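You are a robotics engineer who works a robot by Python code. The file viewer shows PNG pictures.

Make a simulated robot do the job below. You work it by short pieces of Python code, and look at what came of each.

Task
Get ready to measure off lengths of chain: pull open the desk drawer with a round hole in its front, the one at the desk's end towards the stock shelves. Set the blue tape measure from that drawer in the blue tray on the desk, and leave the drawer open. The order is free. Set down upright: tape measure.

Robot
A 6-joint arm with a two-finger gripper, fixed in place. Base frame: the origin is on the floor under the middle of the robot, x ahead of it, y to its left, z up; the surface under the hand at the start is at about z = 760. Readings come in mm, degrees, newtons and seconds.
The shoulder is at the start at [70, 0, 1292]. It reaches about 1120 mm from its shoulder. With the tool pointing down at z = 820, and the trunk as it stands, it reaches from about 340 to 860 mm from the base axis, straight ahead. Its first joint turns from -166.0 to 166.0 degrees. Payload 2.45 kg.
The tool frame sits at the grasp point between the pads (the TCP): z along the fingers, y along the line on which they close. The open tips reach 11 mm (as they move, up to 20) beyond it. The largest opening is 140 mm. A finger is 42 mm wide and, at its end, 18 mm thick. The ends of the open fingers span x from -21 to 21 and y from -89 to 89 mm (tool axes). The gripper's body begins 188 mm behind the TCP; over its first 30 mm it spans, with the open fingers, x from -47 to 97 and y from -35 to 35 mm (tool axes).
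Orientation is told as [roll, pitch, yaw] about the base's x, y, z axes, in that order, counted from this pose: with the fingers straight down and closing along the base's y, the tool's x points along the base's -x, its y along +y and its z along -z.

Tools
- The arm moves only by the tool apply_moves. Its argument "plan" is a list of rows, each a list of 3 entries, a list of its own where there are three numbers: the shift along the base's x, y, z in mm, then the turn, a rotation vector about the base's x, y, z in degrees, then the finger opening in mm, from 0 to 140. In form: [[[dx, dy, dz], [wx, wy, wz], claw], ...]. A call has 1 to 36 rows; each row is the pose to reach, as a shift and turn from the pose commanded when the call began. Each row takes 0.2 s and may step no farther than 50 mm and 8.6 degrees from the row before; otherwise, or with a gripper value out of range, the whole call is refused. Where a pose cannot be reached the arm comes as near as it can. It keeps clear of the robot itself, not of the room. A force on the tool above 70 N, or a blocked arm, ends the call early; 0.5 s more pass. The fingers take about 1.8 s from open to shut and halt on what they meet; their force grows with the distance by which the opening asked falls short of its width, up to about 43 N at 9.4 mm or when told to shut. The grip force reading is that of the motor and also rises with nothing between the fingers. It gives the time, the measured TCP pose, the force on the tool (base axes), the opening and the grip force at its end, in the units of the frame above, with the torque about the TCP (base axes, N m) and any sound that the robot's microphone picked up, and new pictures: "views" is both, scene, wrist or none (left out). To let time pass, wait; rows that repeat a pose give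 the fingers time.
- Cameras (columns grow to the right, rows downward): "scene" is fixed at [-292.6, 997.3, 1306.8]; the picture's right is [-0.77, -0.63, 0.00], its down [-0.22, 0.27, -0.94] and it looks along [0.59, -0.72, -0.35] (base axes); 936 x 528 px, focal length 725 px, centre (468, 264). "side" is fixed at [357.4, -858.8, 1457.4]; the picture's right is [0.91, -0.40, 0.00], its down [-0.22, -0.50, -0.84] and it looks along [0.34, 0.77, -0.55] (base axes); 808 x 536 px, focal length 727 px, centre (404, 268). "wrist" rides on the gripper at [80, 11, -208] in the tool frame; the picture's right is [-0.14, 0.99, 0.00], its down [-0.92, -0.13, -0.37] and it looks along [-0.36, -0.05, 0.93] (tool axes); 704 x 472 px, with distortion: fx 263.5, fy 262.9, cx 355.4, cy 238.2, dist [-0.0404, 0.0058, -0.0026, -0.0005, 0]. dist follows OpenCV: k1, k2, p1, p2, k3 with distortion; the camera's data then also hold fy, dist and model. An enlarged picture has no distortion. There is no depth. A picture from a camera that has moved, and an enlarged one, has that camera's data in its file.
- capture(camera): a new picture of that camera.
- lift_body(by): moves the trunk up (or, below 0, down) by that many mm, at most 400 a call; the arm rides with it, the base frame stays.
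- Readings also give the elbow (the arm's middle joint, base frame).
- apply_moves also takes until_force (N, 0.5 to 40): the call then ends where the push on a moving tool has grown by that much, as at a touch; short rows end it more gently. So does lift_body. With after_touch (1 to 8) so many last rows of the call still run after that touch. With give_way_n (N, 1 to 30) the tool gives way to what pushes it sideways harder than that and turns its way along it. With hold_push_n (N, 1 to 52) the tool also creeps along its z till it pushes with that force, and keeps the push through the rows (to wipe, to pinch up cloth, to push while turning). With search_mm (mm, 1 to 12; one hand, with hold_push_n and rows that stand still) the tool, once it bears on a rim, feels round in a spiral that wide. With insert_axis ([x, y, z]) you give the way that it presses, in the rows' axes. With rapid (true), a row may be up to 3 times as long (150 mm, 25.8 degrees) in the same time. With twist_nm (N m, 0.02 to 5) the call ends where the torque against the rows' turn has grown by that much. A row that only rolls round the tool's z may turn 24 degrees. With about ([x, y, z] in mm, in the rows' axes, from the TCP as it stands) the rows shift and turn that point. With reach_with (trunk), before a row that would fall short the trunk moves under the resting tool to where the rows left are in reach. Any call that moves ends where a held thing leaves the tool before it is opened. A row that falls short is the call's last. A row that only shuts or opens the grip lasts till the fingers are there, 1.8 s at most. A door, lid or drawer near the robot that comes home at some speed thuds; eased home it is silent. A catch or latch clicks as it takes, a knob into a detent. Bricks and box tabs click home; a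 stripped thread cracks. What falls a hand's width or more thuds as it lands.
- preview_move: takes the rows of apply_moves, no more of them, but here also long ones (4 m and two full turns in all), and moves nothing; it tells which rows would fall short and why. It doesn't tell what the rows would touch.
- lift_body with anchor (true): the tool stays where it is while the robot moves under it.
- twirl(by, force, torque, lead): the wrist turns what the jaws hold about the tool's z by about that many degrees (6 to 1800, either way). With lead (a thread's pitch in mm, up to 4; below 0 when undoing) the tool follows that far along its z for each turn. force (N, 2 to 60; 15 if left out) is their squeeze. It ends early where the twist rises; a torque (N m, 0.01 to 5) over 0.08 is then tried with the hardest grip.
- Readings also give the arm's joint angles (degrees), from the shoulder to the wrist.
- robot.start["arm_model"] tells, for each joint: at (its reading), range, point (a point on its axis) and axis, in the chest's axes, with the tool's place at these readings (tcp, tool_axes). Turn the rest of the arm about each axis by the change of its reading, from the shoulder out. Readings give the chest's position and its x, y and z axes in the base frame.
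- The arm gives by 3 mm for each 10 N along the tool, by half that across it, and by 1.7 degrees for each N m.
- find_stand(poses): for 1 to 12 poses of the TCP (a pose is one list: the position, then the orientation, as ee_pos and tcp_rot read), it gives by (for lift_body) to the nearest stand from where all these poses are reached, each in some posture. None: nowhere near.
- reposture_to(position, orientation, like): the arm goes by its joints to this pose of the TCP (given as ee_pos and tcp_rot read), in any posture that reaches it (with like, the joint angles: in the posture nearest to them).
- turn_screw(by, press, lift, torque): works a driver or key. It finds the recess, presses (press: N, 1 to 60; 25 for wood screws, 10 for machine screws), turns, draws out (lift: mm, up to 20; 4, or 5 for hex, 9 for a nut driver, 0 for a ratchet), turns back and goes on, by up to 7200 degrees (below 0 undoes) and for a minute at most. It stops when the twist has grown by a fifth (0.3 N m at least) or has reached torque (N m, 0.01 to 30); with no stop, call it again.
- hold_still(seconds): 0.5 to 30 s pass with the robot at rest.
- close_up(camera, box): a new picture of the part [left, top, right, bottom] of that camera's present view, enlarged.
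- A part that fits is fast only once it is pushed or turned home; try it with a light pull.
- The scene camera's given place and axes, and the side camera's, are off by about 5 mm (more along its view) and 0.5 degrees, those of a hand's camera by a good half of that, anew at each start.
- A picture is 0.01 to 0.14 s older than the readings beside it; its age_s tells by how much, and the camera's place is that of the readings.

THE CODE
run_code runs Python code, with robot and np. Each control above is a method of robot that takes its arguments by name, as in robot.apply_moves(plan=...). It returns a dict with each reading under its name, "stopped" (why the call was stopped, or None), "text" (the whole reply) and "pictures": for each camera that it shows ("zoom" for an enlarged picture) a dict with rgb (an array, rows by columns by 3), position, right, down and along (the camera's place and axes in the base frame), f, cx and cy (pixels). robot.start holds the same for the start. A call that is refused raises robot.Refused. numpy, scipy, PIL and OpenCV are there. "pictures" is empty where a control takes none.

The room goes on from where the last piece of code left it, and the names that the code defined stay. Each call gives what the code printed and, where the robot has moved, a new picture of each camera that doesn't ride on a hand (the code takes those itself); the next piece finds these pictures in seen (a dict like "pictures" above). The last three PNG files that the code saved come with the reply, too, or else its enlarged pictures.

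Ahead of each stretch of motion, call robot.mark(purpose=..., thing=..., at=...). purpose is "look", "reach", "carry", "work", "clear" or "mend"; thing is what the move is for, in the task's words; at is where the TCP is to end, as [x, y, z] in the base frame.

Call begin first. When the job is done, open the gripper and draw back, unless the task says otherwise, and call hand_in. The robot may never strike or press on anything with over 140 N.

Request:
begin()

```text
The code runs in /workdir/runs/start0.
time: 0.0
ee_pos: [593.7, -61.4, 1011.9]
tcp_rot: [0.0, 0.0, 0.0]
force: [1.1, -0.3, -0.2]
moment: [0.0, 0.01, 0.02]
gripper_width: 140.0
finger_force: 0.1
joint angles: [6.9, 33.9, 0.0, 109.2, 0.0, 36.8, -6.9]
elbow: [334.3, -31.6, 1615.3]
trunk travel left (down, up): [-102.0, 128.0]
chest position: [39.8, -0.7, 1291.6]
chest axes: [[1.0, 0.0, 0.0], [0.0, 1.0, 0.0], [0.0, 0.0, 1.0]]
at 0 s; pictures: scene, side
```

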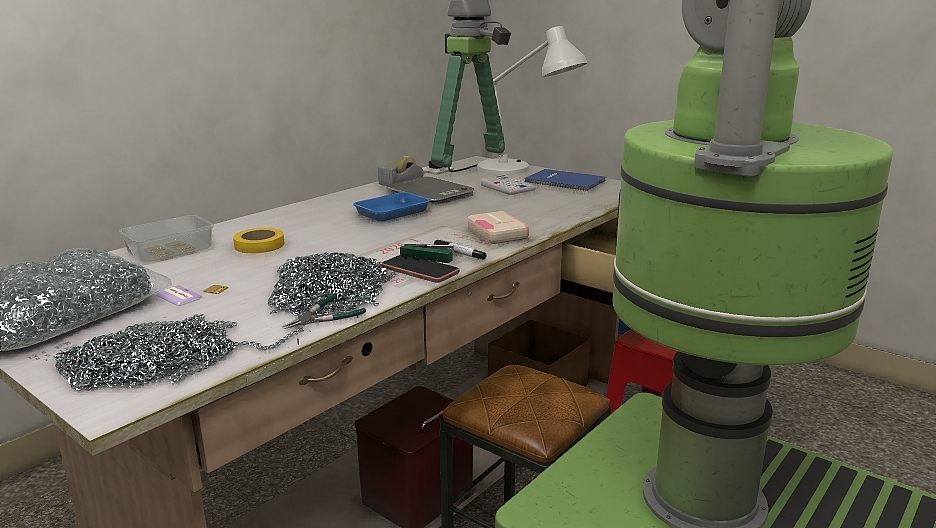

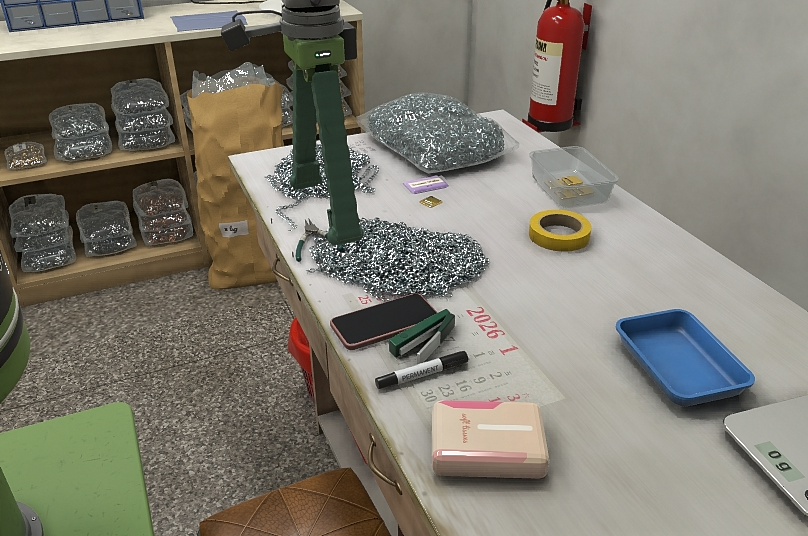

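```python
print(robot.start.keys())
print(robot.start['arm_model'])
from PIL import Image
def save(p,name):
    Image.fromarray(p['rgb']).save(name)
a=robot.close_up(camera='scene',box=[180,290,440,480]); 
print(a['text']); print({k:v for k,v in a['pictures']['zoom'].items() if k!='rgb'})
z1=a['pictures']['zoom']; save(z1,'z1.png')
a=robot.close_up(camera='side',box=[220,190,380,330]); z2=a['pictures']['zoom']; save(z2,'z2.png')
a=robot.capture(camera='wrist'); w0=a['pictures']['wrist']; save(w0,'w0.png');print({k:v for k,v in w0.items() if k!='rgb'})
```

```text
dict_keys(['stopped', 'text', 'time', 'ee_pos', 'tcp_rot', 'force', 'moment', 'gripper_width', 'finger_force', 'joint angles', 'elbow', 'trunk travel left (down, up)', 'chest position', 'chest axes', 'pictures', 'arm_model'])
{'at': [6.86, 33.94, 0.0, 109.22, 0.0, 36.85, -6.86], 'range': [[-164.0, 164.0], [-84.0, 118.0], [0.0, 0.0], [2.0, 147.0], [-164.0, 164.0], [-115.0, 115.0], [-172.0, 172.0]], 'point': [[30.0, 0.0, -175.0], [30.0, 0.0, 0.0], [99.2, -8.3, 103.5], [293.6, -31.7, 322.8], [398.5, -44.3, 248.5], [554.0, -63.0, 39.5], [554.0, -63.0, -30.5]], 'axis': [[0.0, 0.0, -1.0], [0.1195, 0.9928, 0.0], [0.0, 0.0, 0.0], [0.1195, 0.9928, 0.0], [0.5953, -0.0716, -0.8003], [0.1195, 0.9928, 0.0], [-0.0001, 0.0, -1.0]], 'slides': [False, False, False, False, False, False, False], 'tcp': [554.0, -63.0, -280.5], 'tool_axes': [[-1.0, 0.0, 0.0001], [0.0, 1.0, 0.0], [-0.0001, 0.0, -1.0]]}
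2.78 times; it has an f, cx and cy of its own
{'position': array([-292.6,  997.3, 1306.8]), 'right': array([-0.7739, -0.6333,  0.    ]), 'down': array([-0.2232,  0.2728, -0.9358]), 'along': array([ 0.5926, -0.7242, -0.3525]), 'f': 2015.7, 'cx': 907.1, 'cy': -72.3, 'age_s': 0.031}
{'position': array([ 514.8,  -52.9, 1219.6]), 'right': array([ 1.368e-01,  9.906e-01, -6.000e-04]), 'down': array([ 0.9211, -0.1269,  0.3681]), 'along': array([ 0.3646, -0.0509, -0.9298]), 'f': 263.5, 'cx': 355.4, 'cy': 238.2, 'fy': 262.9, 'dist': array([-0.0404,  0.0058, -0.0026, -0.0005,  0.    ]), 'model': 'radial', 'age_s': 0.042}
at 0 s; pictures: z1.png, z2.png, w0.png
```

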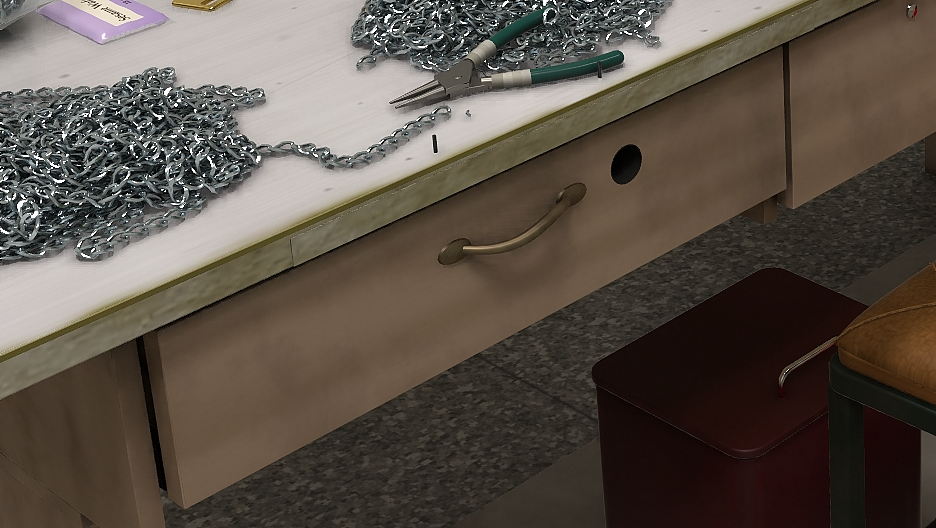

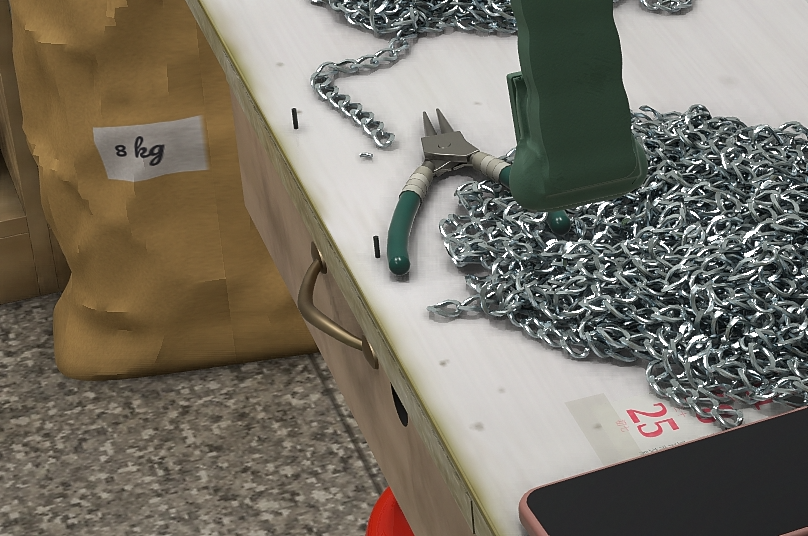

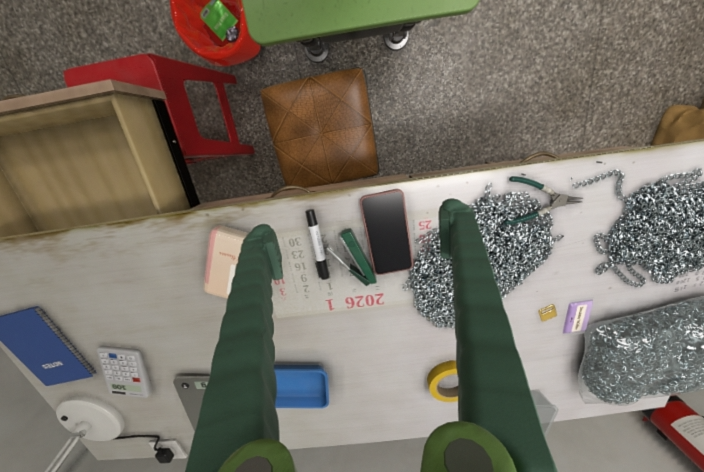

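```python
import cv2
def ray(p,u,v):
    if 'dist' in p and p.get('dist') is not None:
        K=np.array([[p['f'],0,p['cx']],[0,p.get('fy',p['f']),p['cy']],[0,0,1]])
        x,y=cv2.undistortPoints(np.array([[[u,v]]],float),K,np.array(p['dist']))[0,0]
    else:
        x=(u-p['cx'])/p['f']; y=(v-p['cy'])/p['f']
    d=np.array(p['along'])+x*np.array(p['right'])+y*np.array(p['down'])
    return np.array(p['position'],float),d/np.linalg.norm(d)
def tri(*obs):
    A=np.zeros((3,3));b=np.zeros(3);rs=[]
    for p,u,v in obs:
        o,d=ray(p,u,v);M=np.eye(3)-np.outer(d,d);A+=M;b+=M@o;rs.append((o,M))
    x=np.linalg.solve(A,b)
    return x.round(1),[round(float(np.linalg.norm(M@(x-o))),1) for o,M in rs]
def onz(p,u,v,z):
    o,d=ray(p,u,v);return (o+d*(z-o[2])/d[2]).round(1)
def proj(p,X):
    d=np.array(X,float)-p['position'];z=d@p['along']
    x=d@p['right']/z;y=d@p['down']/z
    if p.get('dist') is not None:
        k1,k2,p1,p2,k3=p['dist'];r=x*x+y*y;s=1+k1*r+k2*r*r
        x,y=x*s+2*p1*x*y+p2*(r+2*x*x),y*s+p1*(r+2*y*y)+2*p2*x*y
    return np.array([p['cx']+p['f']*x,p['cy']+p.get('fy',p['f'])*y]).round(1)
sc=robot.start['pictures']['scene'];sd=robot.start['pictures']['side']
print('left foot',tri((z1,454,251),(z2,319,257)))
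print('right foot',tri((z1,571,195),(z2,370,353)))
print('hole',tri((z1,626,164),(z2,400,405)))
print('nail1',tri((z1,436,152),(z2,296,128)))
print('nail2',tri((z1,600,77),(z2,378,257)))
print('corner',tri((sc,91,441),(sd,229,156)))
for uv in [(91,441),(300,343),(450,279),(615,206)]: print('edge sc',onz(sc,*uv,760))
for uv in [(229,156),(330,335),(440,530)]: print('edge sd',onz(sd,*uv,760))
for uv in [(0,238),(200,207),(400,175),(700,140)]: print('edge w',onz(w0,*uv,760))
a=robot.close_up(camera='scene',box=[280,335,390,400]); z3=a['pictures']['zoom']; save(z3,'z3.png')
a=robot.close_up(camera='side',box=[240,235,330,305]); z4=a['pictures']['zoom']; save(z4,'z4.png')
a=robot.close_up(camera='wrist',box=[480,120,600,200]); z5=a['pictures']['zoom']; save(z5,'z5.png')
```

```text
left foot (array([612.2, 336.6, 692.6]), [7.0, 7.0])
right foot (array([611.3, 242.7, 692.3]), [7.0, 7.0])
hole (array([611.8, 193.3, 694.1]), [6.3, 6.3])
nail1 (array([609.9, 344.6, 764.2]), [7.1, 7.1])
nail2 (array([612.3, 211.4, 764.7]), [7.3, 7.3])
corner (array([603.7, 687.7, 761.7]), [7.5, 7.5])
edge sc [592.6 688.1 760. ]
edge sc [606.9 338.2 760. ]
edge sc [600.3 -36.2 760. ]
edge sc [ 600.7 -724.6  760. ]
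edge sd [610.8 706.5 760. ]
edge sd [608.2 -10.1 760. ]
edge sd [ 606.9 -395.   760. ]
edge w [ 600.8 -780.2  760. ]
edge w [ 596.5 -349.2  760. ]
edge w [589.7  13.8 760. ]
edge w [598.1 535.5 760. ]
at 0 s; pictures: z3.png, z4.png, z5.png
```

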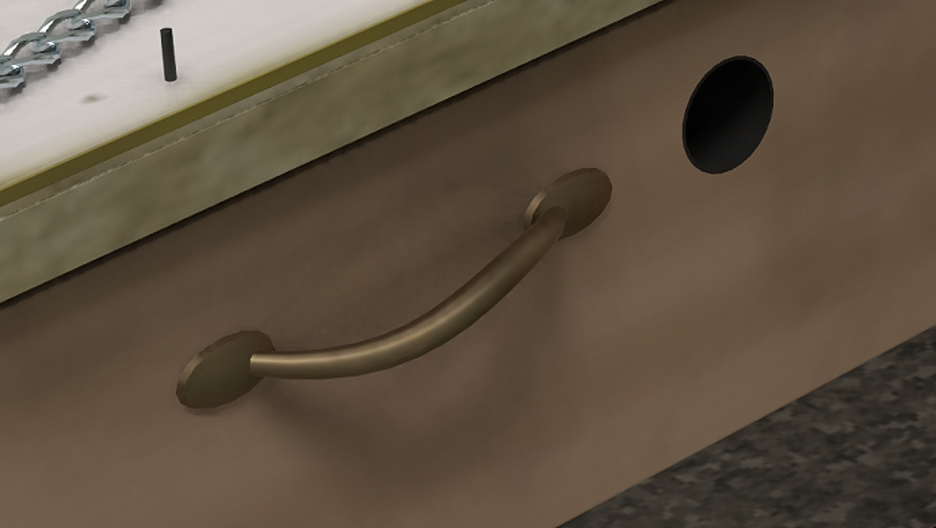

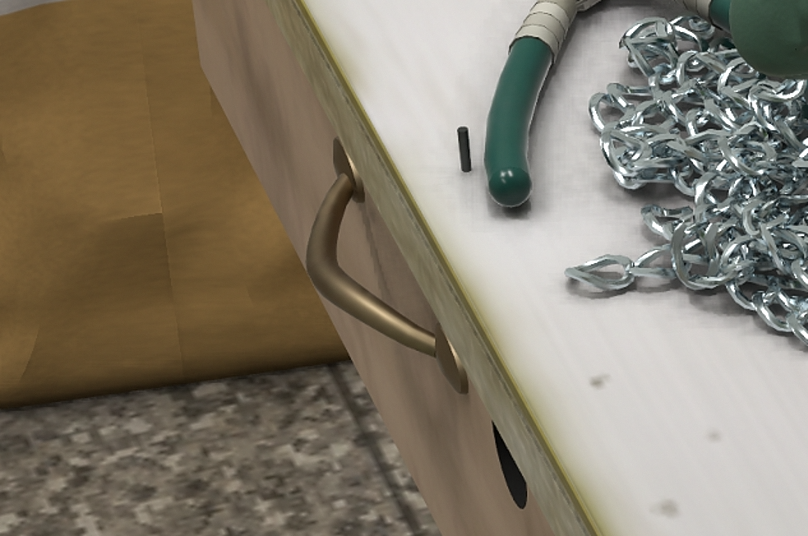

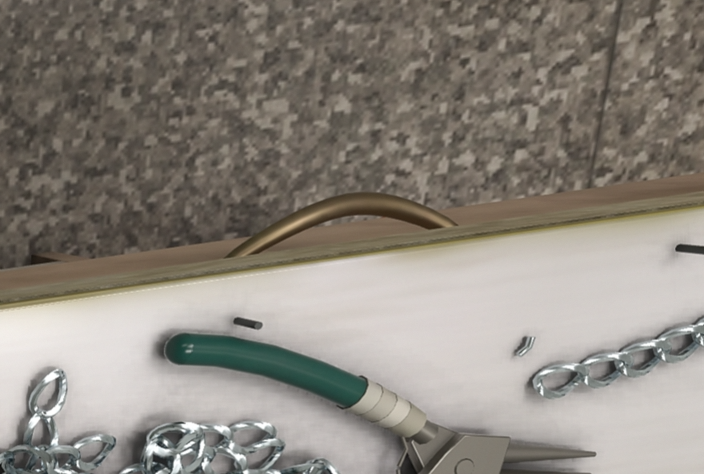

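```python
Z={}
def zoom(cam,box,name):
    a=robot.close_up(camera=cam,box=box); Z[name]=a['pictures']['zoom']; save(Z[name],name+'.png'); return Z[name]
zoom('scene',[340,170,560,295],'a1');zoom('side',[320,270,770,530],'a2');zoom('wrist',[190,170,450,420],'a3')
```

```text
at 0 s; pictures: a1.png, a2.png, a3.png
```

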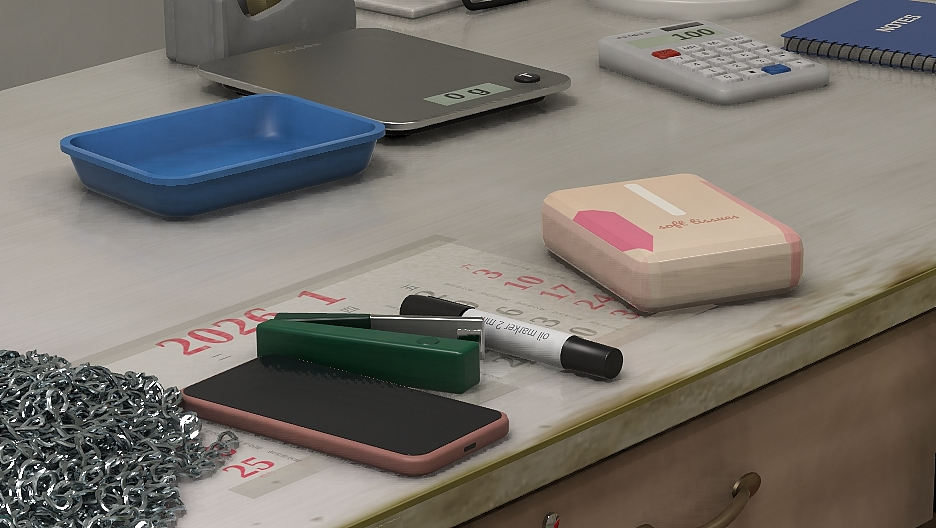

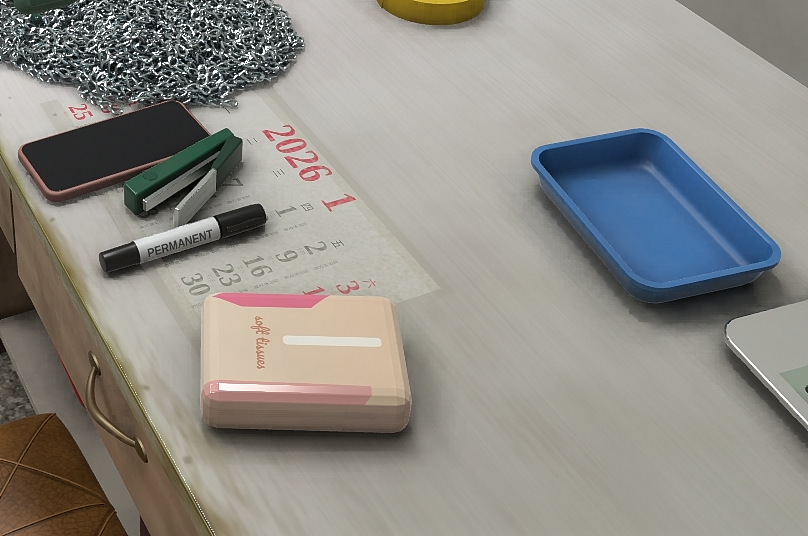

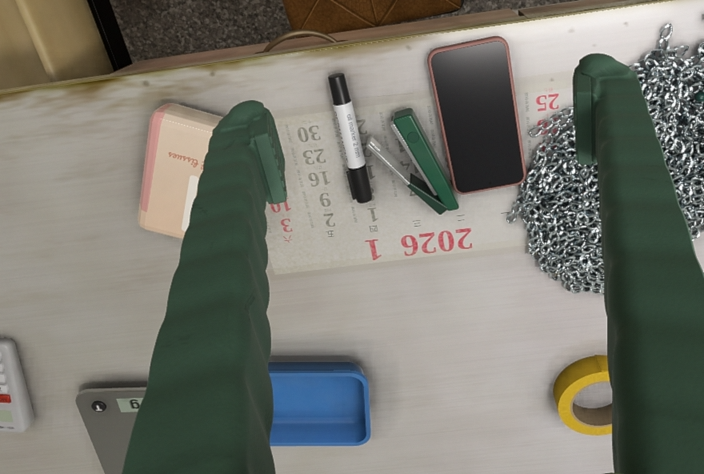

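```python
zoom('scene',[130,220,380,360],'b1');zoom('side',[250,140,610,290],'b2');zoom('wrist',[470,140,680,345],'b3')
```

```text
at 0 s; pictures: b1.png, b2.png, b3.png
```

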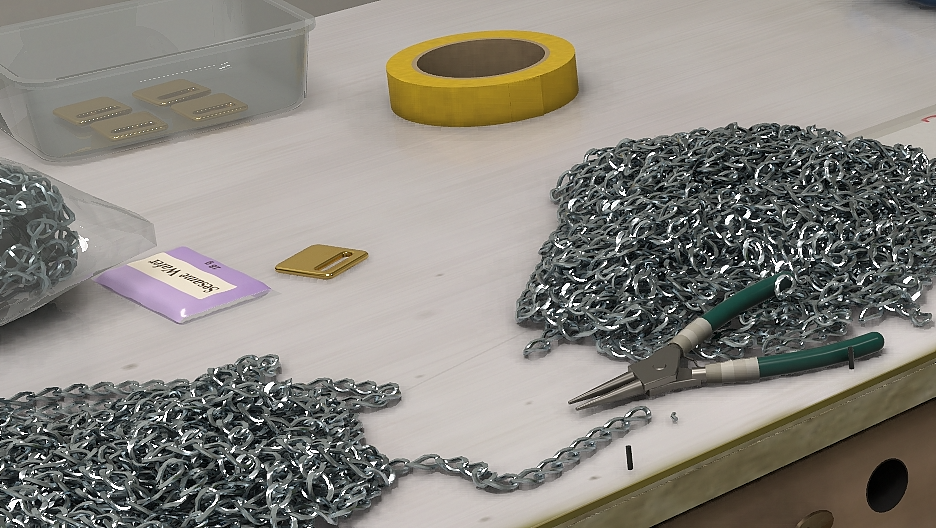

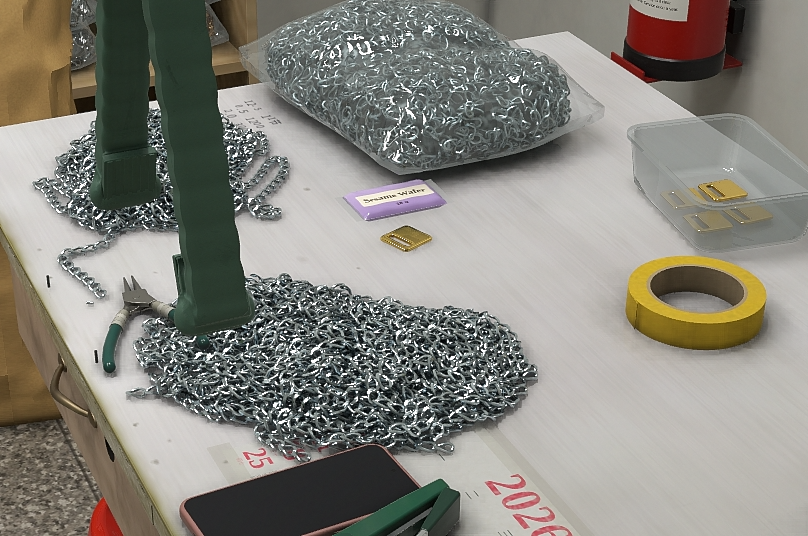

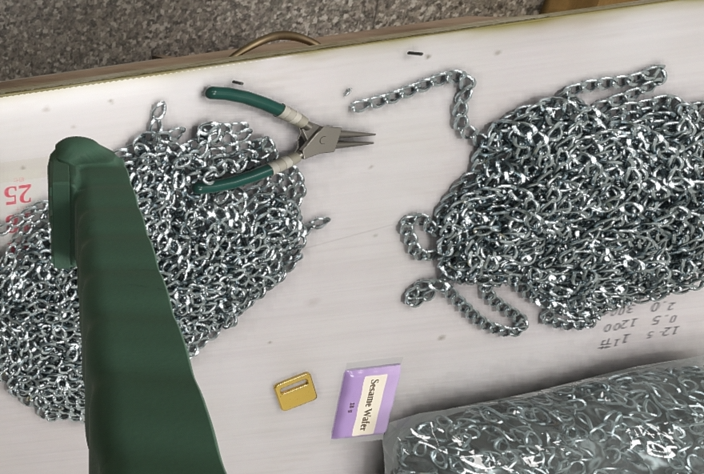

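```python
from scipy.optimize import least_squares
from scipy.spatial.transform import Rotation as R
Z.update(z1=z1,z2=z2,z3=z3,z4=z4,z5=z5,sc=sc,sd=sd,w0=w0)
camof=dict(z1='sc',z3='sc',sc='sc',a1='sc',b1='sc',z2='sd',z4='sd',sd='sd',a2='sd',b2='sd',z5='w',w0='w',a3='w',b3='w')
pts={
'nail1top':[('z3',167,31),('z2',294,109),('b3',421,54)],
'nail1':[('z3',170,78),('z2',296,128),('z5',679,248)],
'nail2':[('b1',852,368),('z4',466,169),('z5',237,321)],
'pivot':[('b1',660,367),('z2',444,145),('b3',323,141)],
'buckle':[('b1',322,259),('b2',406,236),('b3',296,391)],
'wafer':[('b1',181,275),('b2',394,195),('b3',372,404)],
'tape':[('b1',481,56),('b2',697,285)],
'25':[('a1',251,467),('a2',79,112),('a3',547,102)],
'one':[('a1',322,298),('a2',339,202),('a3',373,250)],
'calcorner':[('a1',440,235),('a2',440,290),('a3',273,274)],
'corner':[('sc',91,441),('sd',229,156)],
'lf':[('z3',225,370),('z4',348,168)],
'rf':[('z3',570,203),('z4',452,358)],
'hole':[('z3',728,115),('z4',509,462)],
'tis':[('a1',655,199),('a2',332,341)],
'h2':[('a1',747,486),('a2',141,450)],
}
def corr(p,c):
    q=dict(p);Rm=R.from_rotvec(np.radians(c[3:])).as_matrix()
    q['position']=np.array(p['position'])+c[:3]
    for k in('right','down','along'):q[k]=Rm@np.array(p[k])
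    return q
def corrw(p,c):
    # wrist correction in camera frame
    B=np.array([p['right'],p['down'],p['along']]).T
    return corr(p,np.r_[B@c[:3],B@c[3:]])
def cam(n,C):
    k=camof[n]
    return corrw(Z[n],C[k]) if k=='w' else corr(Z[n],C[k])
def solve(pts,ondesk=('nail1','nail2','25','one','calcorner','corner')):
    names=list(pts)
    X0=np.array([tri(*[(Z[n],u,v) for n,u,v in pts[k]])[0] for k in names])
    def res(x):
        C=dict(sc=x[:6],sd=x[6:12],w=x[12:18]);X=x[19:].reshape(-1,3);r=[]
        cs={n:cam(n,C) for n in camof}
        for k,P in zip(names,X):
            for n,u,v in pts[k]:
                o,d=ray(cs[n],u,v);e=(P-o)-d*((P-o)@d);r+=list(e/0.7)
            if k in ondesk:r.append((P[2]-x[18])/0.5)
        r+=list(x[:3]/5)+list(x[3:6]/.4)+list(x[6:9]/5)+list(x[9:12]/.4)+list(x[12:15]/2.5)+list(x[15:18]/.25)+[(x[18]-760)/3]
        return np.array(r)
    s=least_squares(res,np.r_[np.zeros(18),760,X0.ravel()])
    x=s.x;C=dict(sc=x[:6],sd=x[6:12],w=x[12:18])
    print({k:v.round(2) for k,v in C.items()},x[18],s.cost)
    for k in names: print(k,tri(*[(cam(n,C),u,v) for n,u,v in pts[k]]))
    return C
C=solve(pts)
```

```text
{'sc': array([ 1.09,  4.46,  1.81,  0.26, -0.17,  0.5 ]), 'sd': array([ 6.92,  2.06, -6.86,  0.13,  0.25,  0.29]), 'w': array([-1.89, -1.28, -1.56, -0.07,  0.08,  0.39])} 760.4049978562539 21.691831203602547
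nail1top (array([613.6, 357.4, 771.5]), [0.1, 0.1, 0.2])
nail1 (array([613.8, 357.5, 760.7]), [0.2, 0.3, 0.2])
nail2 (array([616.8, 224.5, 760.7]), [0.1, 0.2, 0.2])
pivot (array([672. , 294.3, 770.4]), [0.3, 0.4, 0.5])
buckle (array([928.7, 311.9, 763.1]), [0.3, 0.6, 0.8])
wafer (array([947.9, 379.5, 770.7]), [0.6, 1.0, 0.9])
tape (array([1090.8,   97.7,  786.3]), [0.7, 0.7])
25 (array([685.8,  51.5, 760.5]), [0.1, 0.3, 0.3])
one (array([ 836.2, -153.7,  759.7]), [1.2, 0.4, 0.9])
calcorner (array([ 853.2, -274.6,  761.1]), [1.4, 0.7, 0.7])
corner (array([604.7, 700.9, 759.7]), [0.6, 0.6])
lf (array([615.7, 349.7, 688.9]), [0.2, 0.2])
rf (array([615.7, 254.9, 688.8]), [0.0, 0.0])
hole (array([616.1, 206.3, 690.1]), [0.9, 0.9])
tis (array([ 730.2, -318.7,  797.5]), [0.5, 0.5])
h2 (array([ 614.9, -253.8,  671.6]), [0.2, 0.2])
at 0 s; pictures: none, as the robot has not moved
```

```python
c3=cam('z3',C);c4=cam('z4',C);c5=cam('z5',C);c1=cam('z1',C);S=cam('sc',C);D=cam('sd',C);W=cam('w0',C)
for uv in [(255,364),(300,365),(350,361),(400,346),(440,324),(480,295),(520,258),(555,215)]: print('sc',onz(c3,*uv,689))
for uv in [(345,185),(328,220),(321,255),(335,285),(370,311),(430,342)]: print('sd',onz(c4,*uv,689))
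for uv in [(245,250),(300,218),(360,203),(420,211),(447,224)]: print('w',onz(c5,*uv,689))
def onx(p,u,v,x):
    o,d=ray(p,u,v);return (o+d*(x-o[0])/d[0]).round(1)
print('front',[onx(c1,*uv,617) for uv in [(157,333),(184,509),(785,190),(783,46)]])
for uv in [(91,441),(300,343),(450,279),(615,206)]: print('edge sc',onz(S,*uv,760))
print('edge', onz(c3,0,187,760),onz(c3,420,0,760),onx(c3,0,302,604),onx(c3,655,0,604))
print('tray rim', [tri((cam('a1',C),*a),(cam('a2',C),*b)) for a,b in [((61,143),(655,130)),((168,183),(533,152)),((384,127),(645,288)),((272,94),(779,260))]])
print('stool',tri((S,521,365),(W,283,190)), tri((S,525,398),(W,321,133)))
print('robot base corner',tri((S,500,515),(D,130,405)), tri((S,643,393),(W,250,42)))
print('open drawer', onz(W,110,82,725),onz(W,163,92,725),onz(W,0,102,725))
```

```text
sc [612.9 344.2 689. ]
sc [605.3 338.5 689. ]
sc [598.5 330.8 689. ]
sc [595.3 320.  689. ]
sc [596.  308.6 689. ]
sc [599.  294.9 689. ]
sc [604.9 278.7 689. ]
sc [613.8 260.9 689. ]
sd [612.6 341.7 689. ]
sd [604.3 327.4 689. ]
sd [598.4 312.3 689. ]
sd [598.  297.6 689. ]
sd [602.9 282.8 689. ]
sd [612.6 263.5 689. ]
w [608.3 268.8 689. ]
w [599.9 287.  689. ]
w [597.8 307.3 689. ]
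w [603.6 328.6 689. ]
w [609.4 338.6 689. ]
front [array([617. , 543.9, 725.2]), array([617. , 544.4, 612.3]), array([617. ,  56. , 609.2]), array([617. ,  53.6, 723.3])]
edge sc [603.  701.1 760. ]
edge sc [617.9 351.2 760. ]
edge sc [611.6 -21.  760. ]
edge sc [ 612.9 -699.4  760. ]
edge [603.4 407.2 760. ] [603.6 301.  760. ] [604.  409.7 735.3] [604.  236.8 735.2]
tray rim [(array([1109.7, -208.6,  787.6]), [1.2, 1.2]), (array([ 996.5, -191.4,  787.2]), [1.2, 1.2]), (array([ 971.9, -355.5,  788. ]), [1.1, 1.1]), (array([1085.2, -371.1,  786.8]), [1.2, 1.2])]
stool (array([ 630.3, -291.1,  442.3]), [6.9, 6.9]) (array([ 499.4, -140.4,  470. ]), [2.6, 2.6])
robot base corner (array([286.7, 239. , 513.5]), [4.2, 4.2]) (array([ 282.9, -260.9,  509. ]), [0.9, 0.9])
open drawer [ 368.5 -450.3  725. ] [ 397.9 -365.4  725. ] [ 365.  -663.2  725. ]
at 0 s; pictures: none, as the robot has not moved
```

```python
AM=robot.start['arm_model']
R0=np.array([[-1,0,0],[0,1,0],[0,0,-1.]])
def rot_of(rpy): return R.from_euler('xyz',rpy,degrees=True).as_matrix()@R0
def rpy_of(M): return R.from_matrix(M@R0.T).as_euler('xyz',degrees=True)
chest0=np.array(robot.start['chest position'])
def fk(q,chest=chest0):
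    M=np.eye(3);t=np.zeros(3);P=[]
    for i in range(7):
        p=np.array(AM['point'][i]);P.append(M@p+t+chest)
        ax=np.array(AM['axis'][i])
        if i==2: continue
        Ri=R.from_rotvec(ax/np.linalg.norm(ax)*np.radians(q[i]-AM['at'][i])).as_matrix()
        t=t+M@(p-Ri@p);M=M@Ri
    return M@np.array(AM['tcp'])+t+chest, M@np.array(AM['tool_axes']).T, np.array(P)
idx=[0,1,3,4,5,6]
def ik(p,M,q0,chest=chest0):
    lo=np.array([AM['range'][i][0] for i in idx]);hi=np.array([AM['range'][i][1] for i in idx])
    def full(x):
        q=np.zeros(7);q[idx]=x;return q
    def r(x):
        a,B,_=fk(full(x),chest);return np.r_[a-p,300*R.from_matrix(B@M.T).as_rotvec()]
    s=least_squares(r,np.clip(np.array(q0)[idx],lo+.01,hi-.01),bounds=(lo,hi))
    return full(s.x),np.linalg.norm(s.fun)
q0=np.array(robot.start['joint angles'])
def handle_rot(sign,tilt,yaw=0):
    z=np.array([1.,0,0]);y=np.array([0,0,sign*1.]);M=np.array([np.cross(y,z),y,z]).T
    return R.from_euler('z',yaw,degrees=True).as_matrix()@R.from_euler('y',tilt,degrees=True).as_matrix()@M
p0=np.array(robot.start['ee_pos'])
for sign in(1,-1):
  for tilt in (0,10,20):
    M=handle_rot(sign,tilt);q=q0
    rv=R.from_matrix(M@R0.T).as_rotvec()
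    pre=np.array([520,302,700.])
    for s in np.linspace(0,1,15):
        q,e=ik(p0+(pre-p0)*s,R.from_rotvec(rv*s).as_matrix()@R0,q)
    print(sign,tilt,rpy_of(M).round(1))
    for x in (594,500,400,300,250):
        q,e=ik(np.array([x,302,689.]),M,q);print('  ',x,q.round(0),round(e,1),fk(q)[2][3].round(0),fk(q)[2][5].round(0))
    print(robot.find_stand(poses=[[x,302,689,*rpy_of(M).tolist()] for x in (594,450,300)])['text'])
```

```text
1 0 [ 90.   0. -90.]
   594 [-14. 117.   0.  81. 164. 108. -95.] 174.0 [ 411.   86. 1066.] [331.  66. 688.]
   500 [-16. 118.   0.  91. 164. 115. -97.] 185.3 [ 405.   95. 1061.] [261.  54. 705.]
   400 [-18. 118.   0.  99. 164. 115. -97.] 214.1 [ 401.  109. 1061.] [213.  47. 729.]
   300 [-21. 118.   0. 107. 164. 115. -96.] 255.0 [ 396.  123. 1061.] [168.  37. 761.]
   250 [-22. 118.   0. 111. 164. 115. -95.] 278.0 [ 393.  130. 1061.] [148.  31. 779.]
by: None
1 10 [ 80.   0. -90.]
   594 [-14. 110.   0.  92. 164. 101. -91.] 174.0 [ 437.   92. 1114.] [337.  66. 742.]
   500 [-16. 114.   0.  99. 164. 113. -94.] 183.8 [ 420.   97. 1085.] [249.  49. 742.]
   400 [-18. 116.   0. 106. 164. 115. -94.] 202.4 [ 409.  107. 1073.] [195.  39. 759.]
   300 [-20. 118.   0. 111. 164. 115. -93.] 235.5 [ 398.  117. 1061.] [149.  28. 780.]
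   250 [-21. 118.   0. 115. 164. 115. -92.] 255.5 [ 395.  124. 1061.] [130.  22. 800.]
by: None
1 20 [ 70.   0. -90.]
   594 [-14. 102.   0. 100. 164.  91. -85.] 171.6 [ 457.   99. 1168.] [355.  73. 797.]
   500 [-16. 107.   0. 108. 164. 104. -89.] 181.9 [ 443.  103. 1134.] [265.  54. 795.]
   400 [-17. 113.   0. 114. 164. 115. -91.] 195.2 [ 420.  108. 1092.] [180.  34. 799.]
   300 [-19. 115.   0. 119. 164. 115. -90.] 219.5 [ 408.  119. 1077.] [137.  23. 820.]
   250 [-20. 117.   0. 121. 164. 115. -89.] 236.3 [ 400.  123. 1067.] [116.  17. 829.]
by: None
-1 0 [-90.   0.  90.]
   594 [ -56.  116.    0.   69. -124.   93.   94.] 0.0 [ 270.  296. 1075.] [274. 302. 689.]
   500 [ -70.  116.    0.   75. -110.   94.  100.] 0.0 [ 192.  334. 1074.] [180. 302. 689.]
   400 [-88. 116.   0.  77. -92.  90. 104.] 0.0 [  82.  354. 1071.] [ 80. 302. 689.]
   300 [-107.  116.    0.   76.  -74.   87.  101.] 0.0 [ -31.  341. 1073.] [-20. 302. 689.]
   250 [-115.  116.    0.   74.  -66.   86.   99.] 0.0 [ -80.  323. 1074.] [-70. 302. 689.]
by: None
-1 10 [-80.   0.  90.]
   594 [ -55.  107.    0.   81. -126.   85.   97.] 0.0 [ 289.  316. 1130.] [279. 302. 745.]
   500 [ -69.  108.    0.   87. -113.   86.  104.] 0.0 [ 206.  358. 1126.] [185. 302. 745.]
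   400 [-87. 108.   0.  89. -96.  81. 108.] 0.0 [  89.  381. 1122.] [ 85. 302. 745.]
   300 [-106.  108.    0.   88.  -78.   76.  106.] 0.0 [ -34.  368. 1124.] [-15. 302. 745.]
   250 [-114.  108.    0.   86.  -69.   75.  103.] 0.0 [ -87.  350. 1127.] [-65. 302. 745.]
by: None
-1 20 [-70.   0.  90.]
   594 [ -54.   99.    0.   91. -129.   76.   98.] 0.0 [ 310.  324. 1184.] [293. 302. 798.]
   500 [ -67.  100.    0.   96. -118.   77.  106.] 0.0 [ 228.  369. 1178.] [199. 302. 798.]
   400 [ -84.  101.    0.   99. -102.   73.  111.] 0.0 [ 109.  398. 1172.] [ 99. 302. 798.]
   300 [-103.  101.    0.   99.  -85.   67.  111.] 0.0 [ -21.  390. 1174.] [ -1. 302. 798.]
   250 [-112.  100.    0.   97.  -75.   65.  108.] 0.0 [ -79.  373. 1177.] [-51. 302. 798.]
by: None
at 0 s; pictures: scene, side
```

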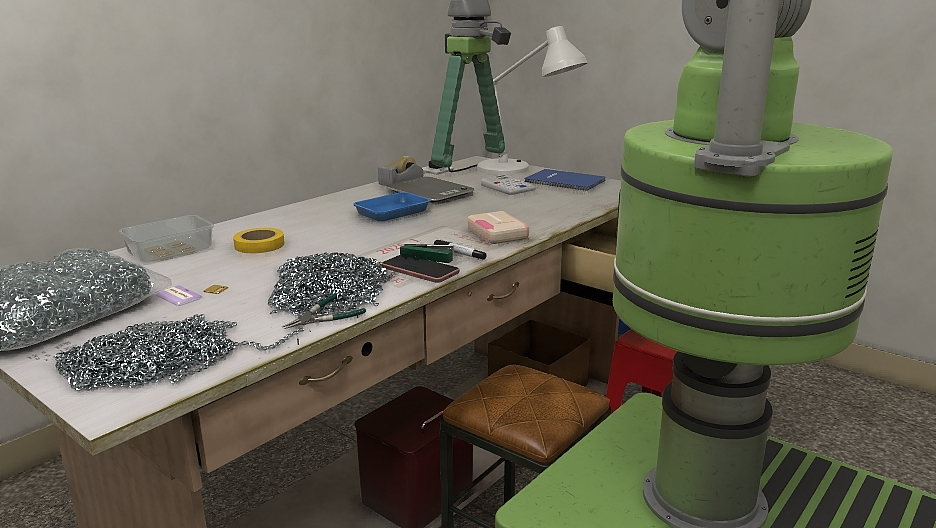

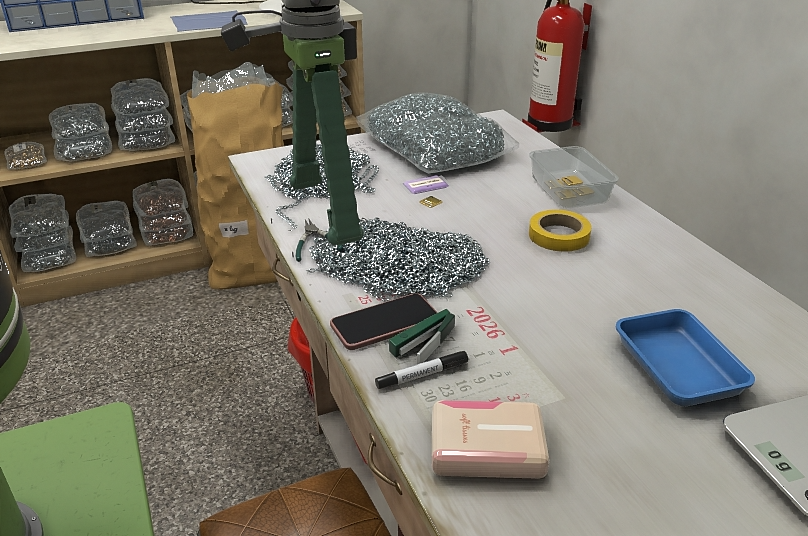

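```python
cmd_p=p0.copy();cmd_R=R0.copy()
def row(p,M,g): return [(np.array(p,float)-cmd_p).tolist(),np.degrees(R.from_matrix(M@cmd_R.T).as_rotvec()).tolist(),float(g)]
for sign in (-1,1):
  for tilt in (0,15,30):
    M=handle_rot(sign,tilt)
    print(sign,tilt,[robot.find_stand(poses=[[x,302,689,*rpy_of(M).tolist()]])['text'] for x in (594,500,400,300)])
    plan=[row([540,302,800],M,40),row([540,302,689],M,40),row([594,302,689],M,40)]+[row([x,302,689],M,0) for x in (500,450,400,350,300)]
    print(robot.preview_move(plan=plan)['text'])
```

```text
-1 0 ['by: -100.0', 'by: -100.0', 'by: None', 'by: None']
would fall short: row 6, 7, 8 (row 6: the arm would meet the robot's body; short by 12.0 mm and 0.0 degrees; no clear posture reaches the last pose from here; with reach_with the robot looks for a place from which the rows are in reach)
-1 15 ['by: 0.0', 'by: 0.0', 'by: None', 'by: None']
would fall short: row 6, 7, 8 (row 6: the arm would meet the robot's body; short by 6.0 mm and 0.0 degrees; no clear posture reaches the last pose from here; with reach_with the robot looks for a place from which the rows are in reach)
-1 30 ['by: 0.0', 'by: 0.0', 'by: 0.0', 'by: None']
would fall short: row 7, 8 (row 7: the arm would meet the robot's body; short by 27.0 mm and 0.0 degrees; no clear posture reaches the last pose from here; it does with the tool turned by [-11.0, 21.0, -18.0] degrees about the base axes; with reach_with the robot looks for a place from which the rows are in reach)
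1 0 ['by: -100.0', 'by: -100.0', 'by: None', 'by: None']
would fall short: row 1, 2, 3, 4, 5, 6, 7, 8 (row 1: joint 4 at its end (1 is at the shoulder); short by 193.0 mm and 54.0 degrees; no clear posture reaches the last pose from here; with reach_with the robot looks for a place from which the rows are in reach)
1 15 ['by: 0.0', 'by: 0.0', 'by: None', 'by: None']
would fall short: row 1, 2, 3, 4, 5, 6, 7, 8 (row 1: joint 4 at its end (1 is at the shoulder); short by 207.0 mm and 55.0 degrees; no clear posture reaches the last pose from here; with reach_with the robot looks for a place from which the rows are in reach)
1 30 ['by: 0.0', 'by: 0.0', 'by: 0.0', 'by: None']
would fall short: row 1, 2, 3, 4, 5, 6, 7, 8 (row 1: joint 4 at its end (1 is at the shoulder); short by 208.0 mm and 51.0 degrees; no clear posture reaches the last pose from here; it does with the tool turned by [0.0, 30.0, 0.0] degrees about the base axes; with reach_with the robot looks for a place from which the rows are in reach)
at 0 s; pictures: scene, side
```

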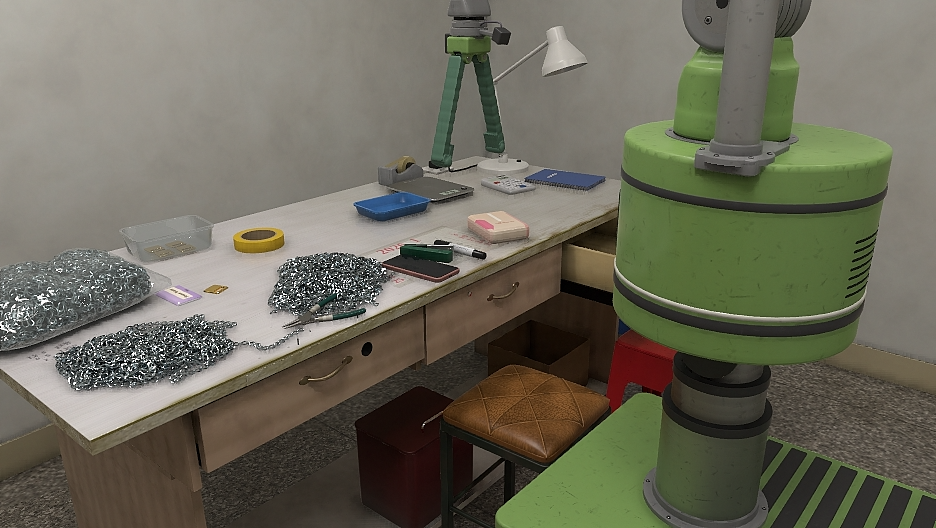

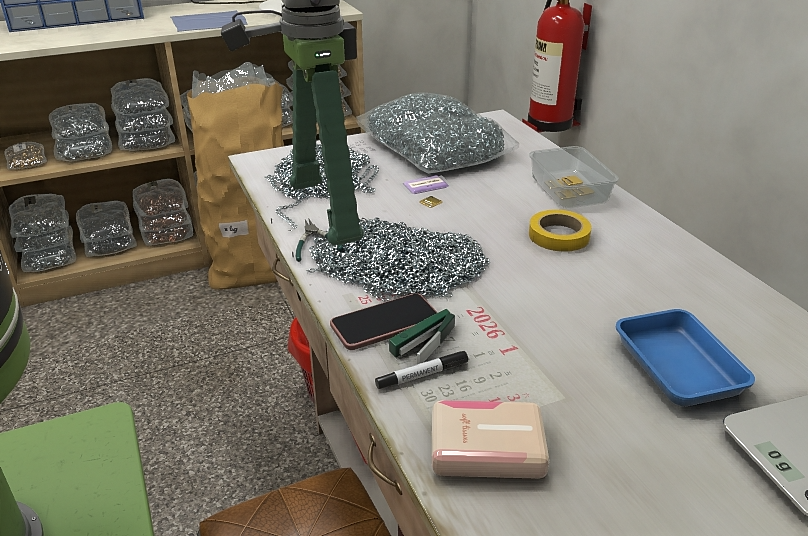

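```python
for tilt in (0,5,10,15):
  for yaw in (-6,-10,-15,-20):
    M=handle_rot(-1,tilt,yaw)
    plan=[row([540,302,800],M,40),row([540,302,689],M,40),row([594,302,689],M,40)]+[row([x,302,689],M,0) for x in (500,450,400,350,300,250)]
    print(tilt,yaw,robot.preview_move(plan=plan)['text'][:170])
zoom('scene',[400,30,540,180],'g1');zoom('side',[260,120,400,260],'g2');
```

```text
0 -6 would fall short: row 6, 7, 8, 9 (row 6: the arm would meet the robot's body; short by 13.0 mm and 0.0 degrees; no clear posture reaches the last pose from here; with rea
0 -10 would fall short: row 6, 7, 8, 9 (row 6: the arm would meet the robot's body; short by 12.0 mm and 0.0 degrees; no clear posture reaches the last pose from here; with rea
0 -15 would fall short: row 6, 7, 8, 9 (row 6: the arm would meet the robot's body; short by 8.0 mm and 0.0 degrees; no clear posture reaches the last pose from here; with reac
0 -20 would fall short: row 7, 8, 9 (row 7: the arm would meet the robot's body; short by 50.0 mm and 0.0 degrees; no clear posture reaches the last pose from here; with reach_
5 -6 would fall short: row 6, 7, 8, 9 (row 6: the arm would meet the robot's body; short by 14.0 mm and 0.0 degrees; no clear posture reaches the last pose from here; with rea
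5 -10 would fall short: row 6, 7, 8, 9 (row 6: the arm would meet the robot's body; short by 14.0 mm and 0.0 degrees; no clear posture reaches the last pose from here; with rea
5 -15 would fall short: row 6, 7, 8, 9 (row 6: the arm would meet the robot's body; short by 10.0 mm and 0.0 degrees; no clear posture reaches the last pose from here; with rea
5 -20 would fall short: row 6, 7, 8, 9 (row 6: the arm would meet the robot's body; short by 4.0 mm and 0.0 degrees; no clear posture reaches the last pose from here; with reac
10 -6 would fall short: row 6, 7, 8, 9 (row 6: the arm would meet the robot's body; short by 13.0 mm and 0.0 degrees; no clear posture reaches the last pose from here; with rea
10 -10 would fall short: row 6, 7, 8, 9 (row 6: the arm would meet the robot's body; short by 12.0 mm and 0.0 degrees; no clear posture reaches the last pose from here; with rea
10 -15 would fall short: row 6, 7, 8, 9 (row 6: the arm would meet the robot's body; short by 9.0 mm and 0.0 degrees; no clear posture reaches the last pose from here; with reac
10 -20 would fall short: row 7, 8, 9 (row 7: the arm would meet the robot's body; short by 53.0 mm and 0.0 degrees; no clear posture reaches the last pose from here; with reach_
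15 -6 would fall short: row 6, 7, 8, 9 (row 6: the arm would meet the robot's body; short by 8.0 mm and 0.0 degrees; no clear posture reaches the last pose from here; with reac
15 -10 would fall short: row 6, 7, 8, 9 (row 6: the arm would meet the robot's body; short by 8.0 mm and 0.0 degrees; no clear posture reaches the last pose from here; with reac
15 -15 would fall short: row 6, 7, 8, 9 (row 6: the arm would meet the robot's body; short by 4.0 mm and 0.0 degrees; no clear posture reaches the last pose from here; with reac
15 -20 would fall short: row 7, 8, 9 (row 7: the arm would meet the robot's body; short by 49.0 mm and 0.0 degrees; no clear posture reaches the last pose from here; with reach_
at 0 s; pictures: scene, side, g1.png, g2.png
```

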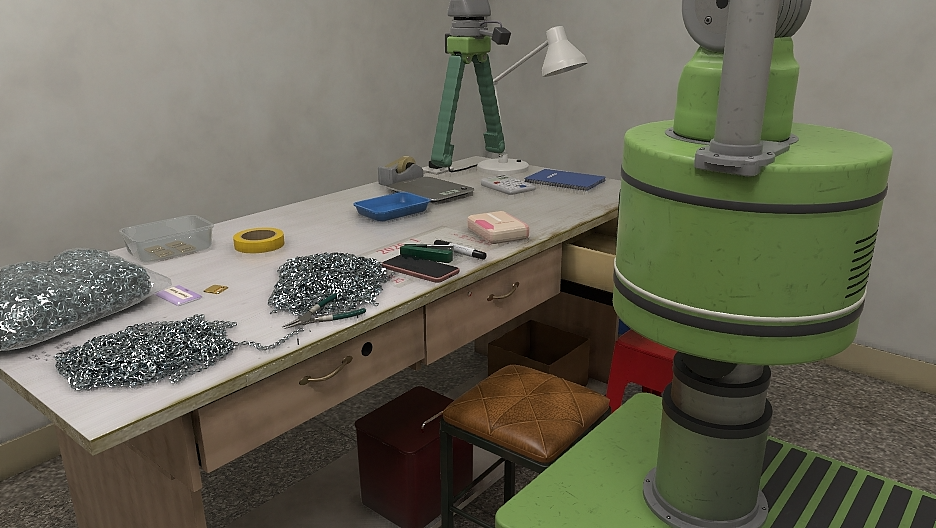

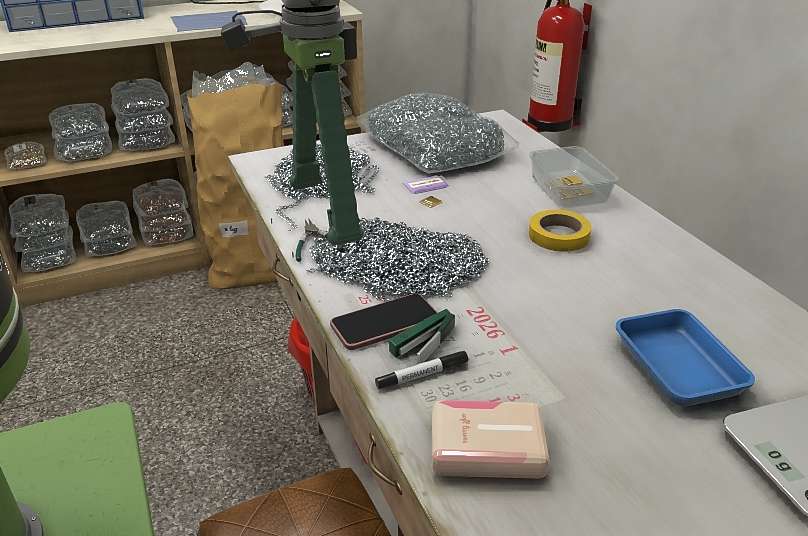

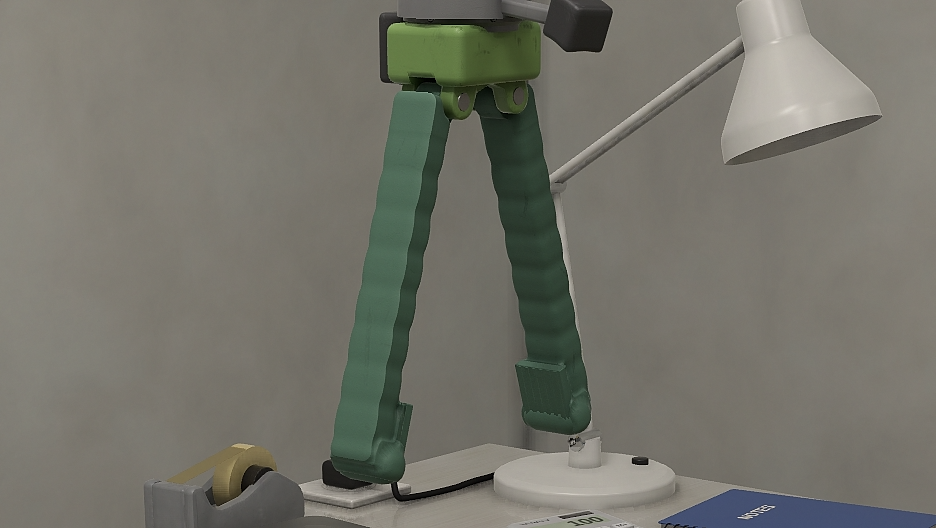

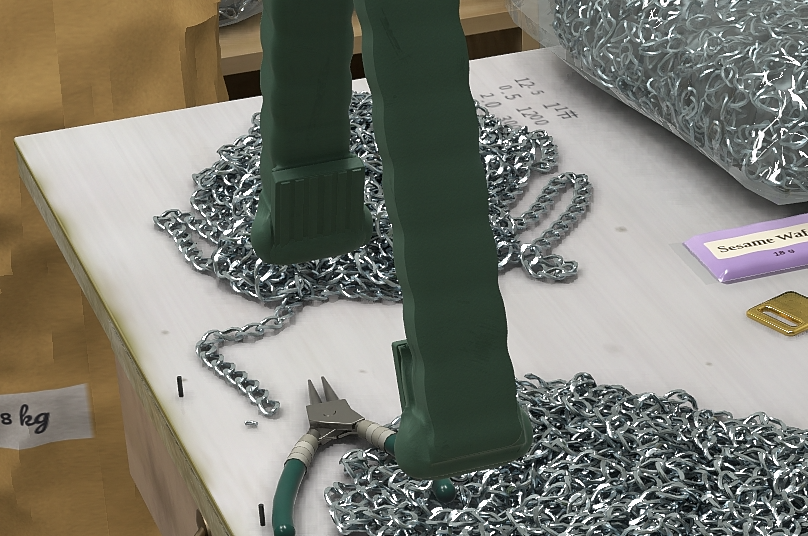

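```python
for tilt in (0,8):
  for yaw in (-30,-35,-40,-45,-50,-55):
    M=handle_rot(-1,tilt,yaw);o=rpy_of(M).tolist()
    print(tilt,yaw,[(x,robot.find_stand(poses=[[591,305,689,*o],[x,305,689,*o]])['text']) for x in (400,375,350,325,300)])
def tilt_rot(alpha,head):
    # fingers lean alpha from straight down, towards heading
    return R.from_euler('z',head,degrees=True).as_matrix()@R.from_euler('y',-alpha,degrees=True).as_matrix()@R0
for al in (30,35,40,45,50,55):
    print(al,[robot.find_stand(poses=[[*p,*rpy_of(tilt_rot(al,-15)).tolist()]])['text'] for p in ([1040,-281,790],[1035,-250,790],[1020,-250,800])])
g1=corr(Z['g1'],C['sc']);g2=corr(Z['g2'],C['sd'])
def ony(p,u,v,y):
    o,d=ray(p,u,v);return (o+d*(y-o[1])/d[1]).round(1)
print([ony(g1,*uv)-p0 for uv in [(515,364,-124),(556,370,-124),(524,410,-131),(564,417,-131),(545,432,-138)]])
print([ony(g2,*uv)-p0 for uv in [(275,182,1),(362,168,1),(276,240,9),(364,226,9)]])
```

```text
0 -30 [(400, 'by: -100.0'), (375, 'by: None'), (350, 'by: None'), (325, 'by: None'), (300, 'by: None')]
0 -35 [(400, 'by: -100.0'), (375, 'by: None'), (350, 'by: None'), (325, 'by: None'), (300, 'by: None')]
0 -40 [(400, 'by: None'), (375, 'by: None'), (350, 'by: None'), (325, 'by: None'), (300, 'by: None')]
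0 -45 [(400, 'by: None'), (375, 'by: None'), (350, 'by: None'), (325, 'by: None'), (300, 'by: None')]
0 -50 [(400, 'by: None'), (375, 'by: None'), (350, 'by: None'), (325, 'by: None'), (300, 'by: None')]
0 -55 [(400, 'by: None'), (375, 'by: None'), (350, 'by: None'), (325, 'by: None'), (300, 'by: None')]
8 -30 [(400, 'by: -100.0'), (375, 'by: None'), (350, 'by: None'), (325, 'by: None'), (300, 'by: None')]
8 -35 [(400, 'by: -100.0'), (375, 'by: None'), (350, 'by: None'), (325, 'by: None'), (300, 'by: None')]
8 -40 [(400, 'by: -100.0'), (375, 'by: -100.0'), (350, 'by: None'), (325, 'by: None'), (300, 'by: None')]
8 -45 [(400, 'by: -100.0'), (375, 'by: -100.0'), (350, 'by: -100.0'), (325, 'by: None'), (300, 'by: None')]
8 -50 [(400, 'by: None'), (375, 'by: None'), (350, 'by: None'), (325, 'by: None'), (300, 'by: None')]
8 -55 [(400, 'by: None'), (375, 'by: None'), (350, 'by: None'), (325, 'by: None'), (300, 'by: None')]
30 ['by: None', 'by: None', 'by: None']
35 ['by: None', 'by: None', 'by: None']
40 ['by: None', 'by: None', 'by: None']
45 ['by: None', 'by: None', 'by: None']
50 ['by: None', 'by: None', 'by: -100.0']
55 ['by: None', 'by: None', 'by: -100.0']
[array([ 14.6, -62.6,  28.8]), array([-14.7, -62.6,  28.8]), array([ 13.6, -69.6,   1.6]), array([-15.2, -69.6,   1.3]), array([  3.7, -76.6, -10.9])]
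[array([-12.4,  62.4,  26.3]), array([18.9, 62.4, 25.6]), array([-11.9,  70.4,   0.5]), array([20.3, 70.4, -0.6])]
at 0 s; pictures: scene, side
```

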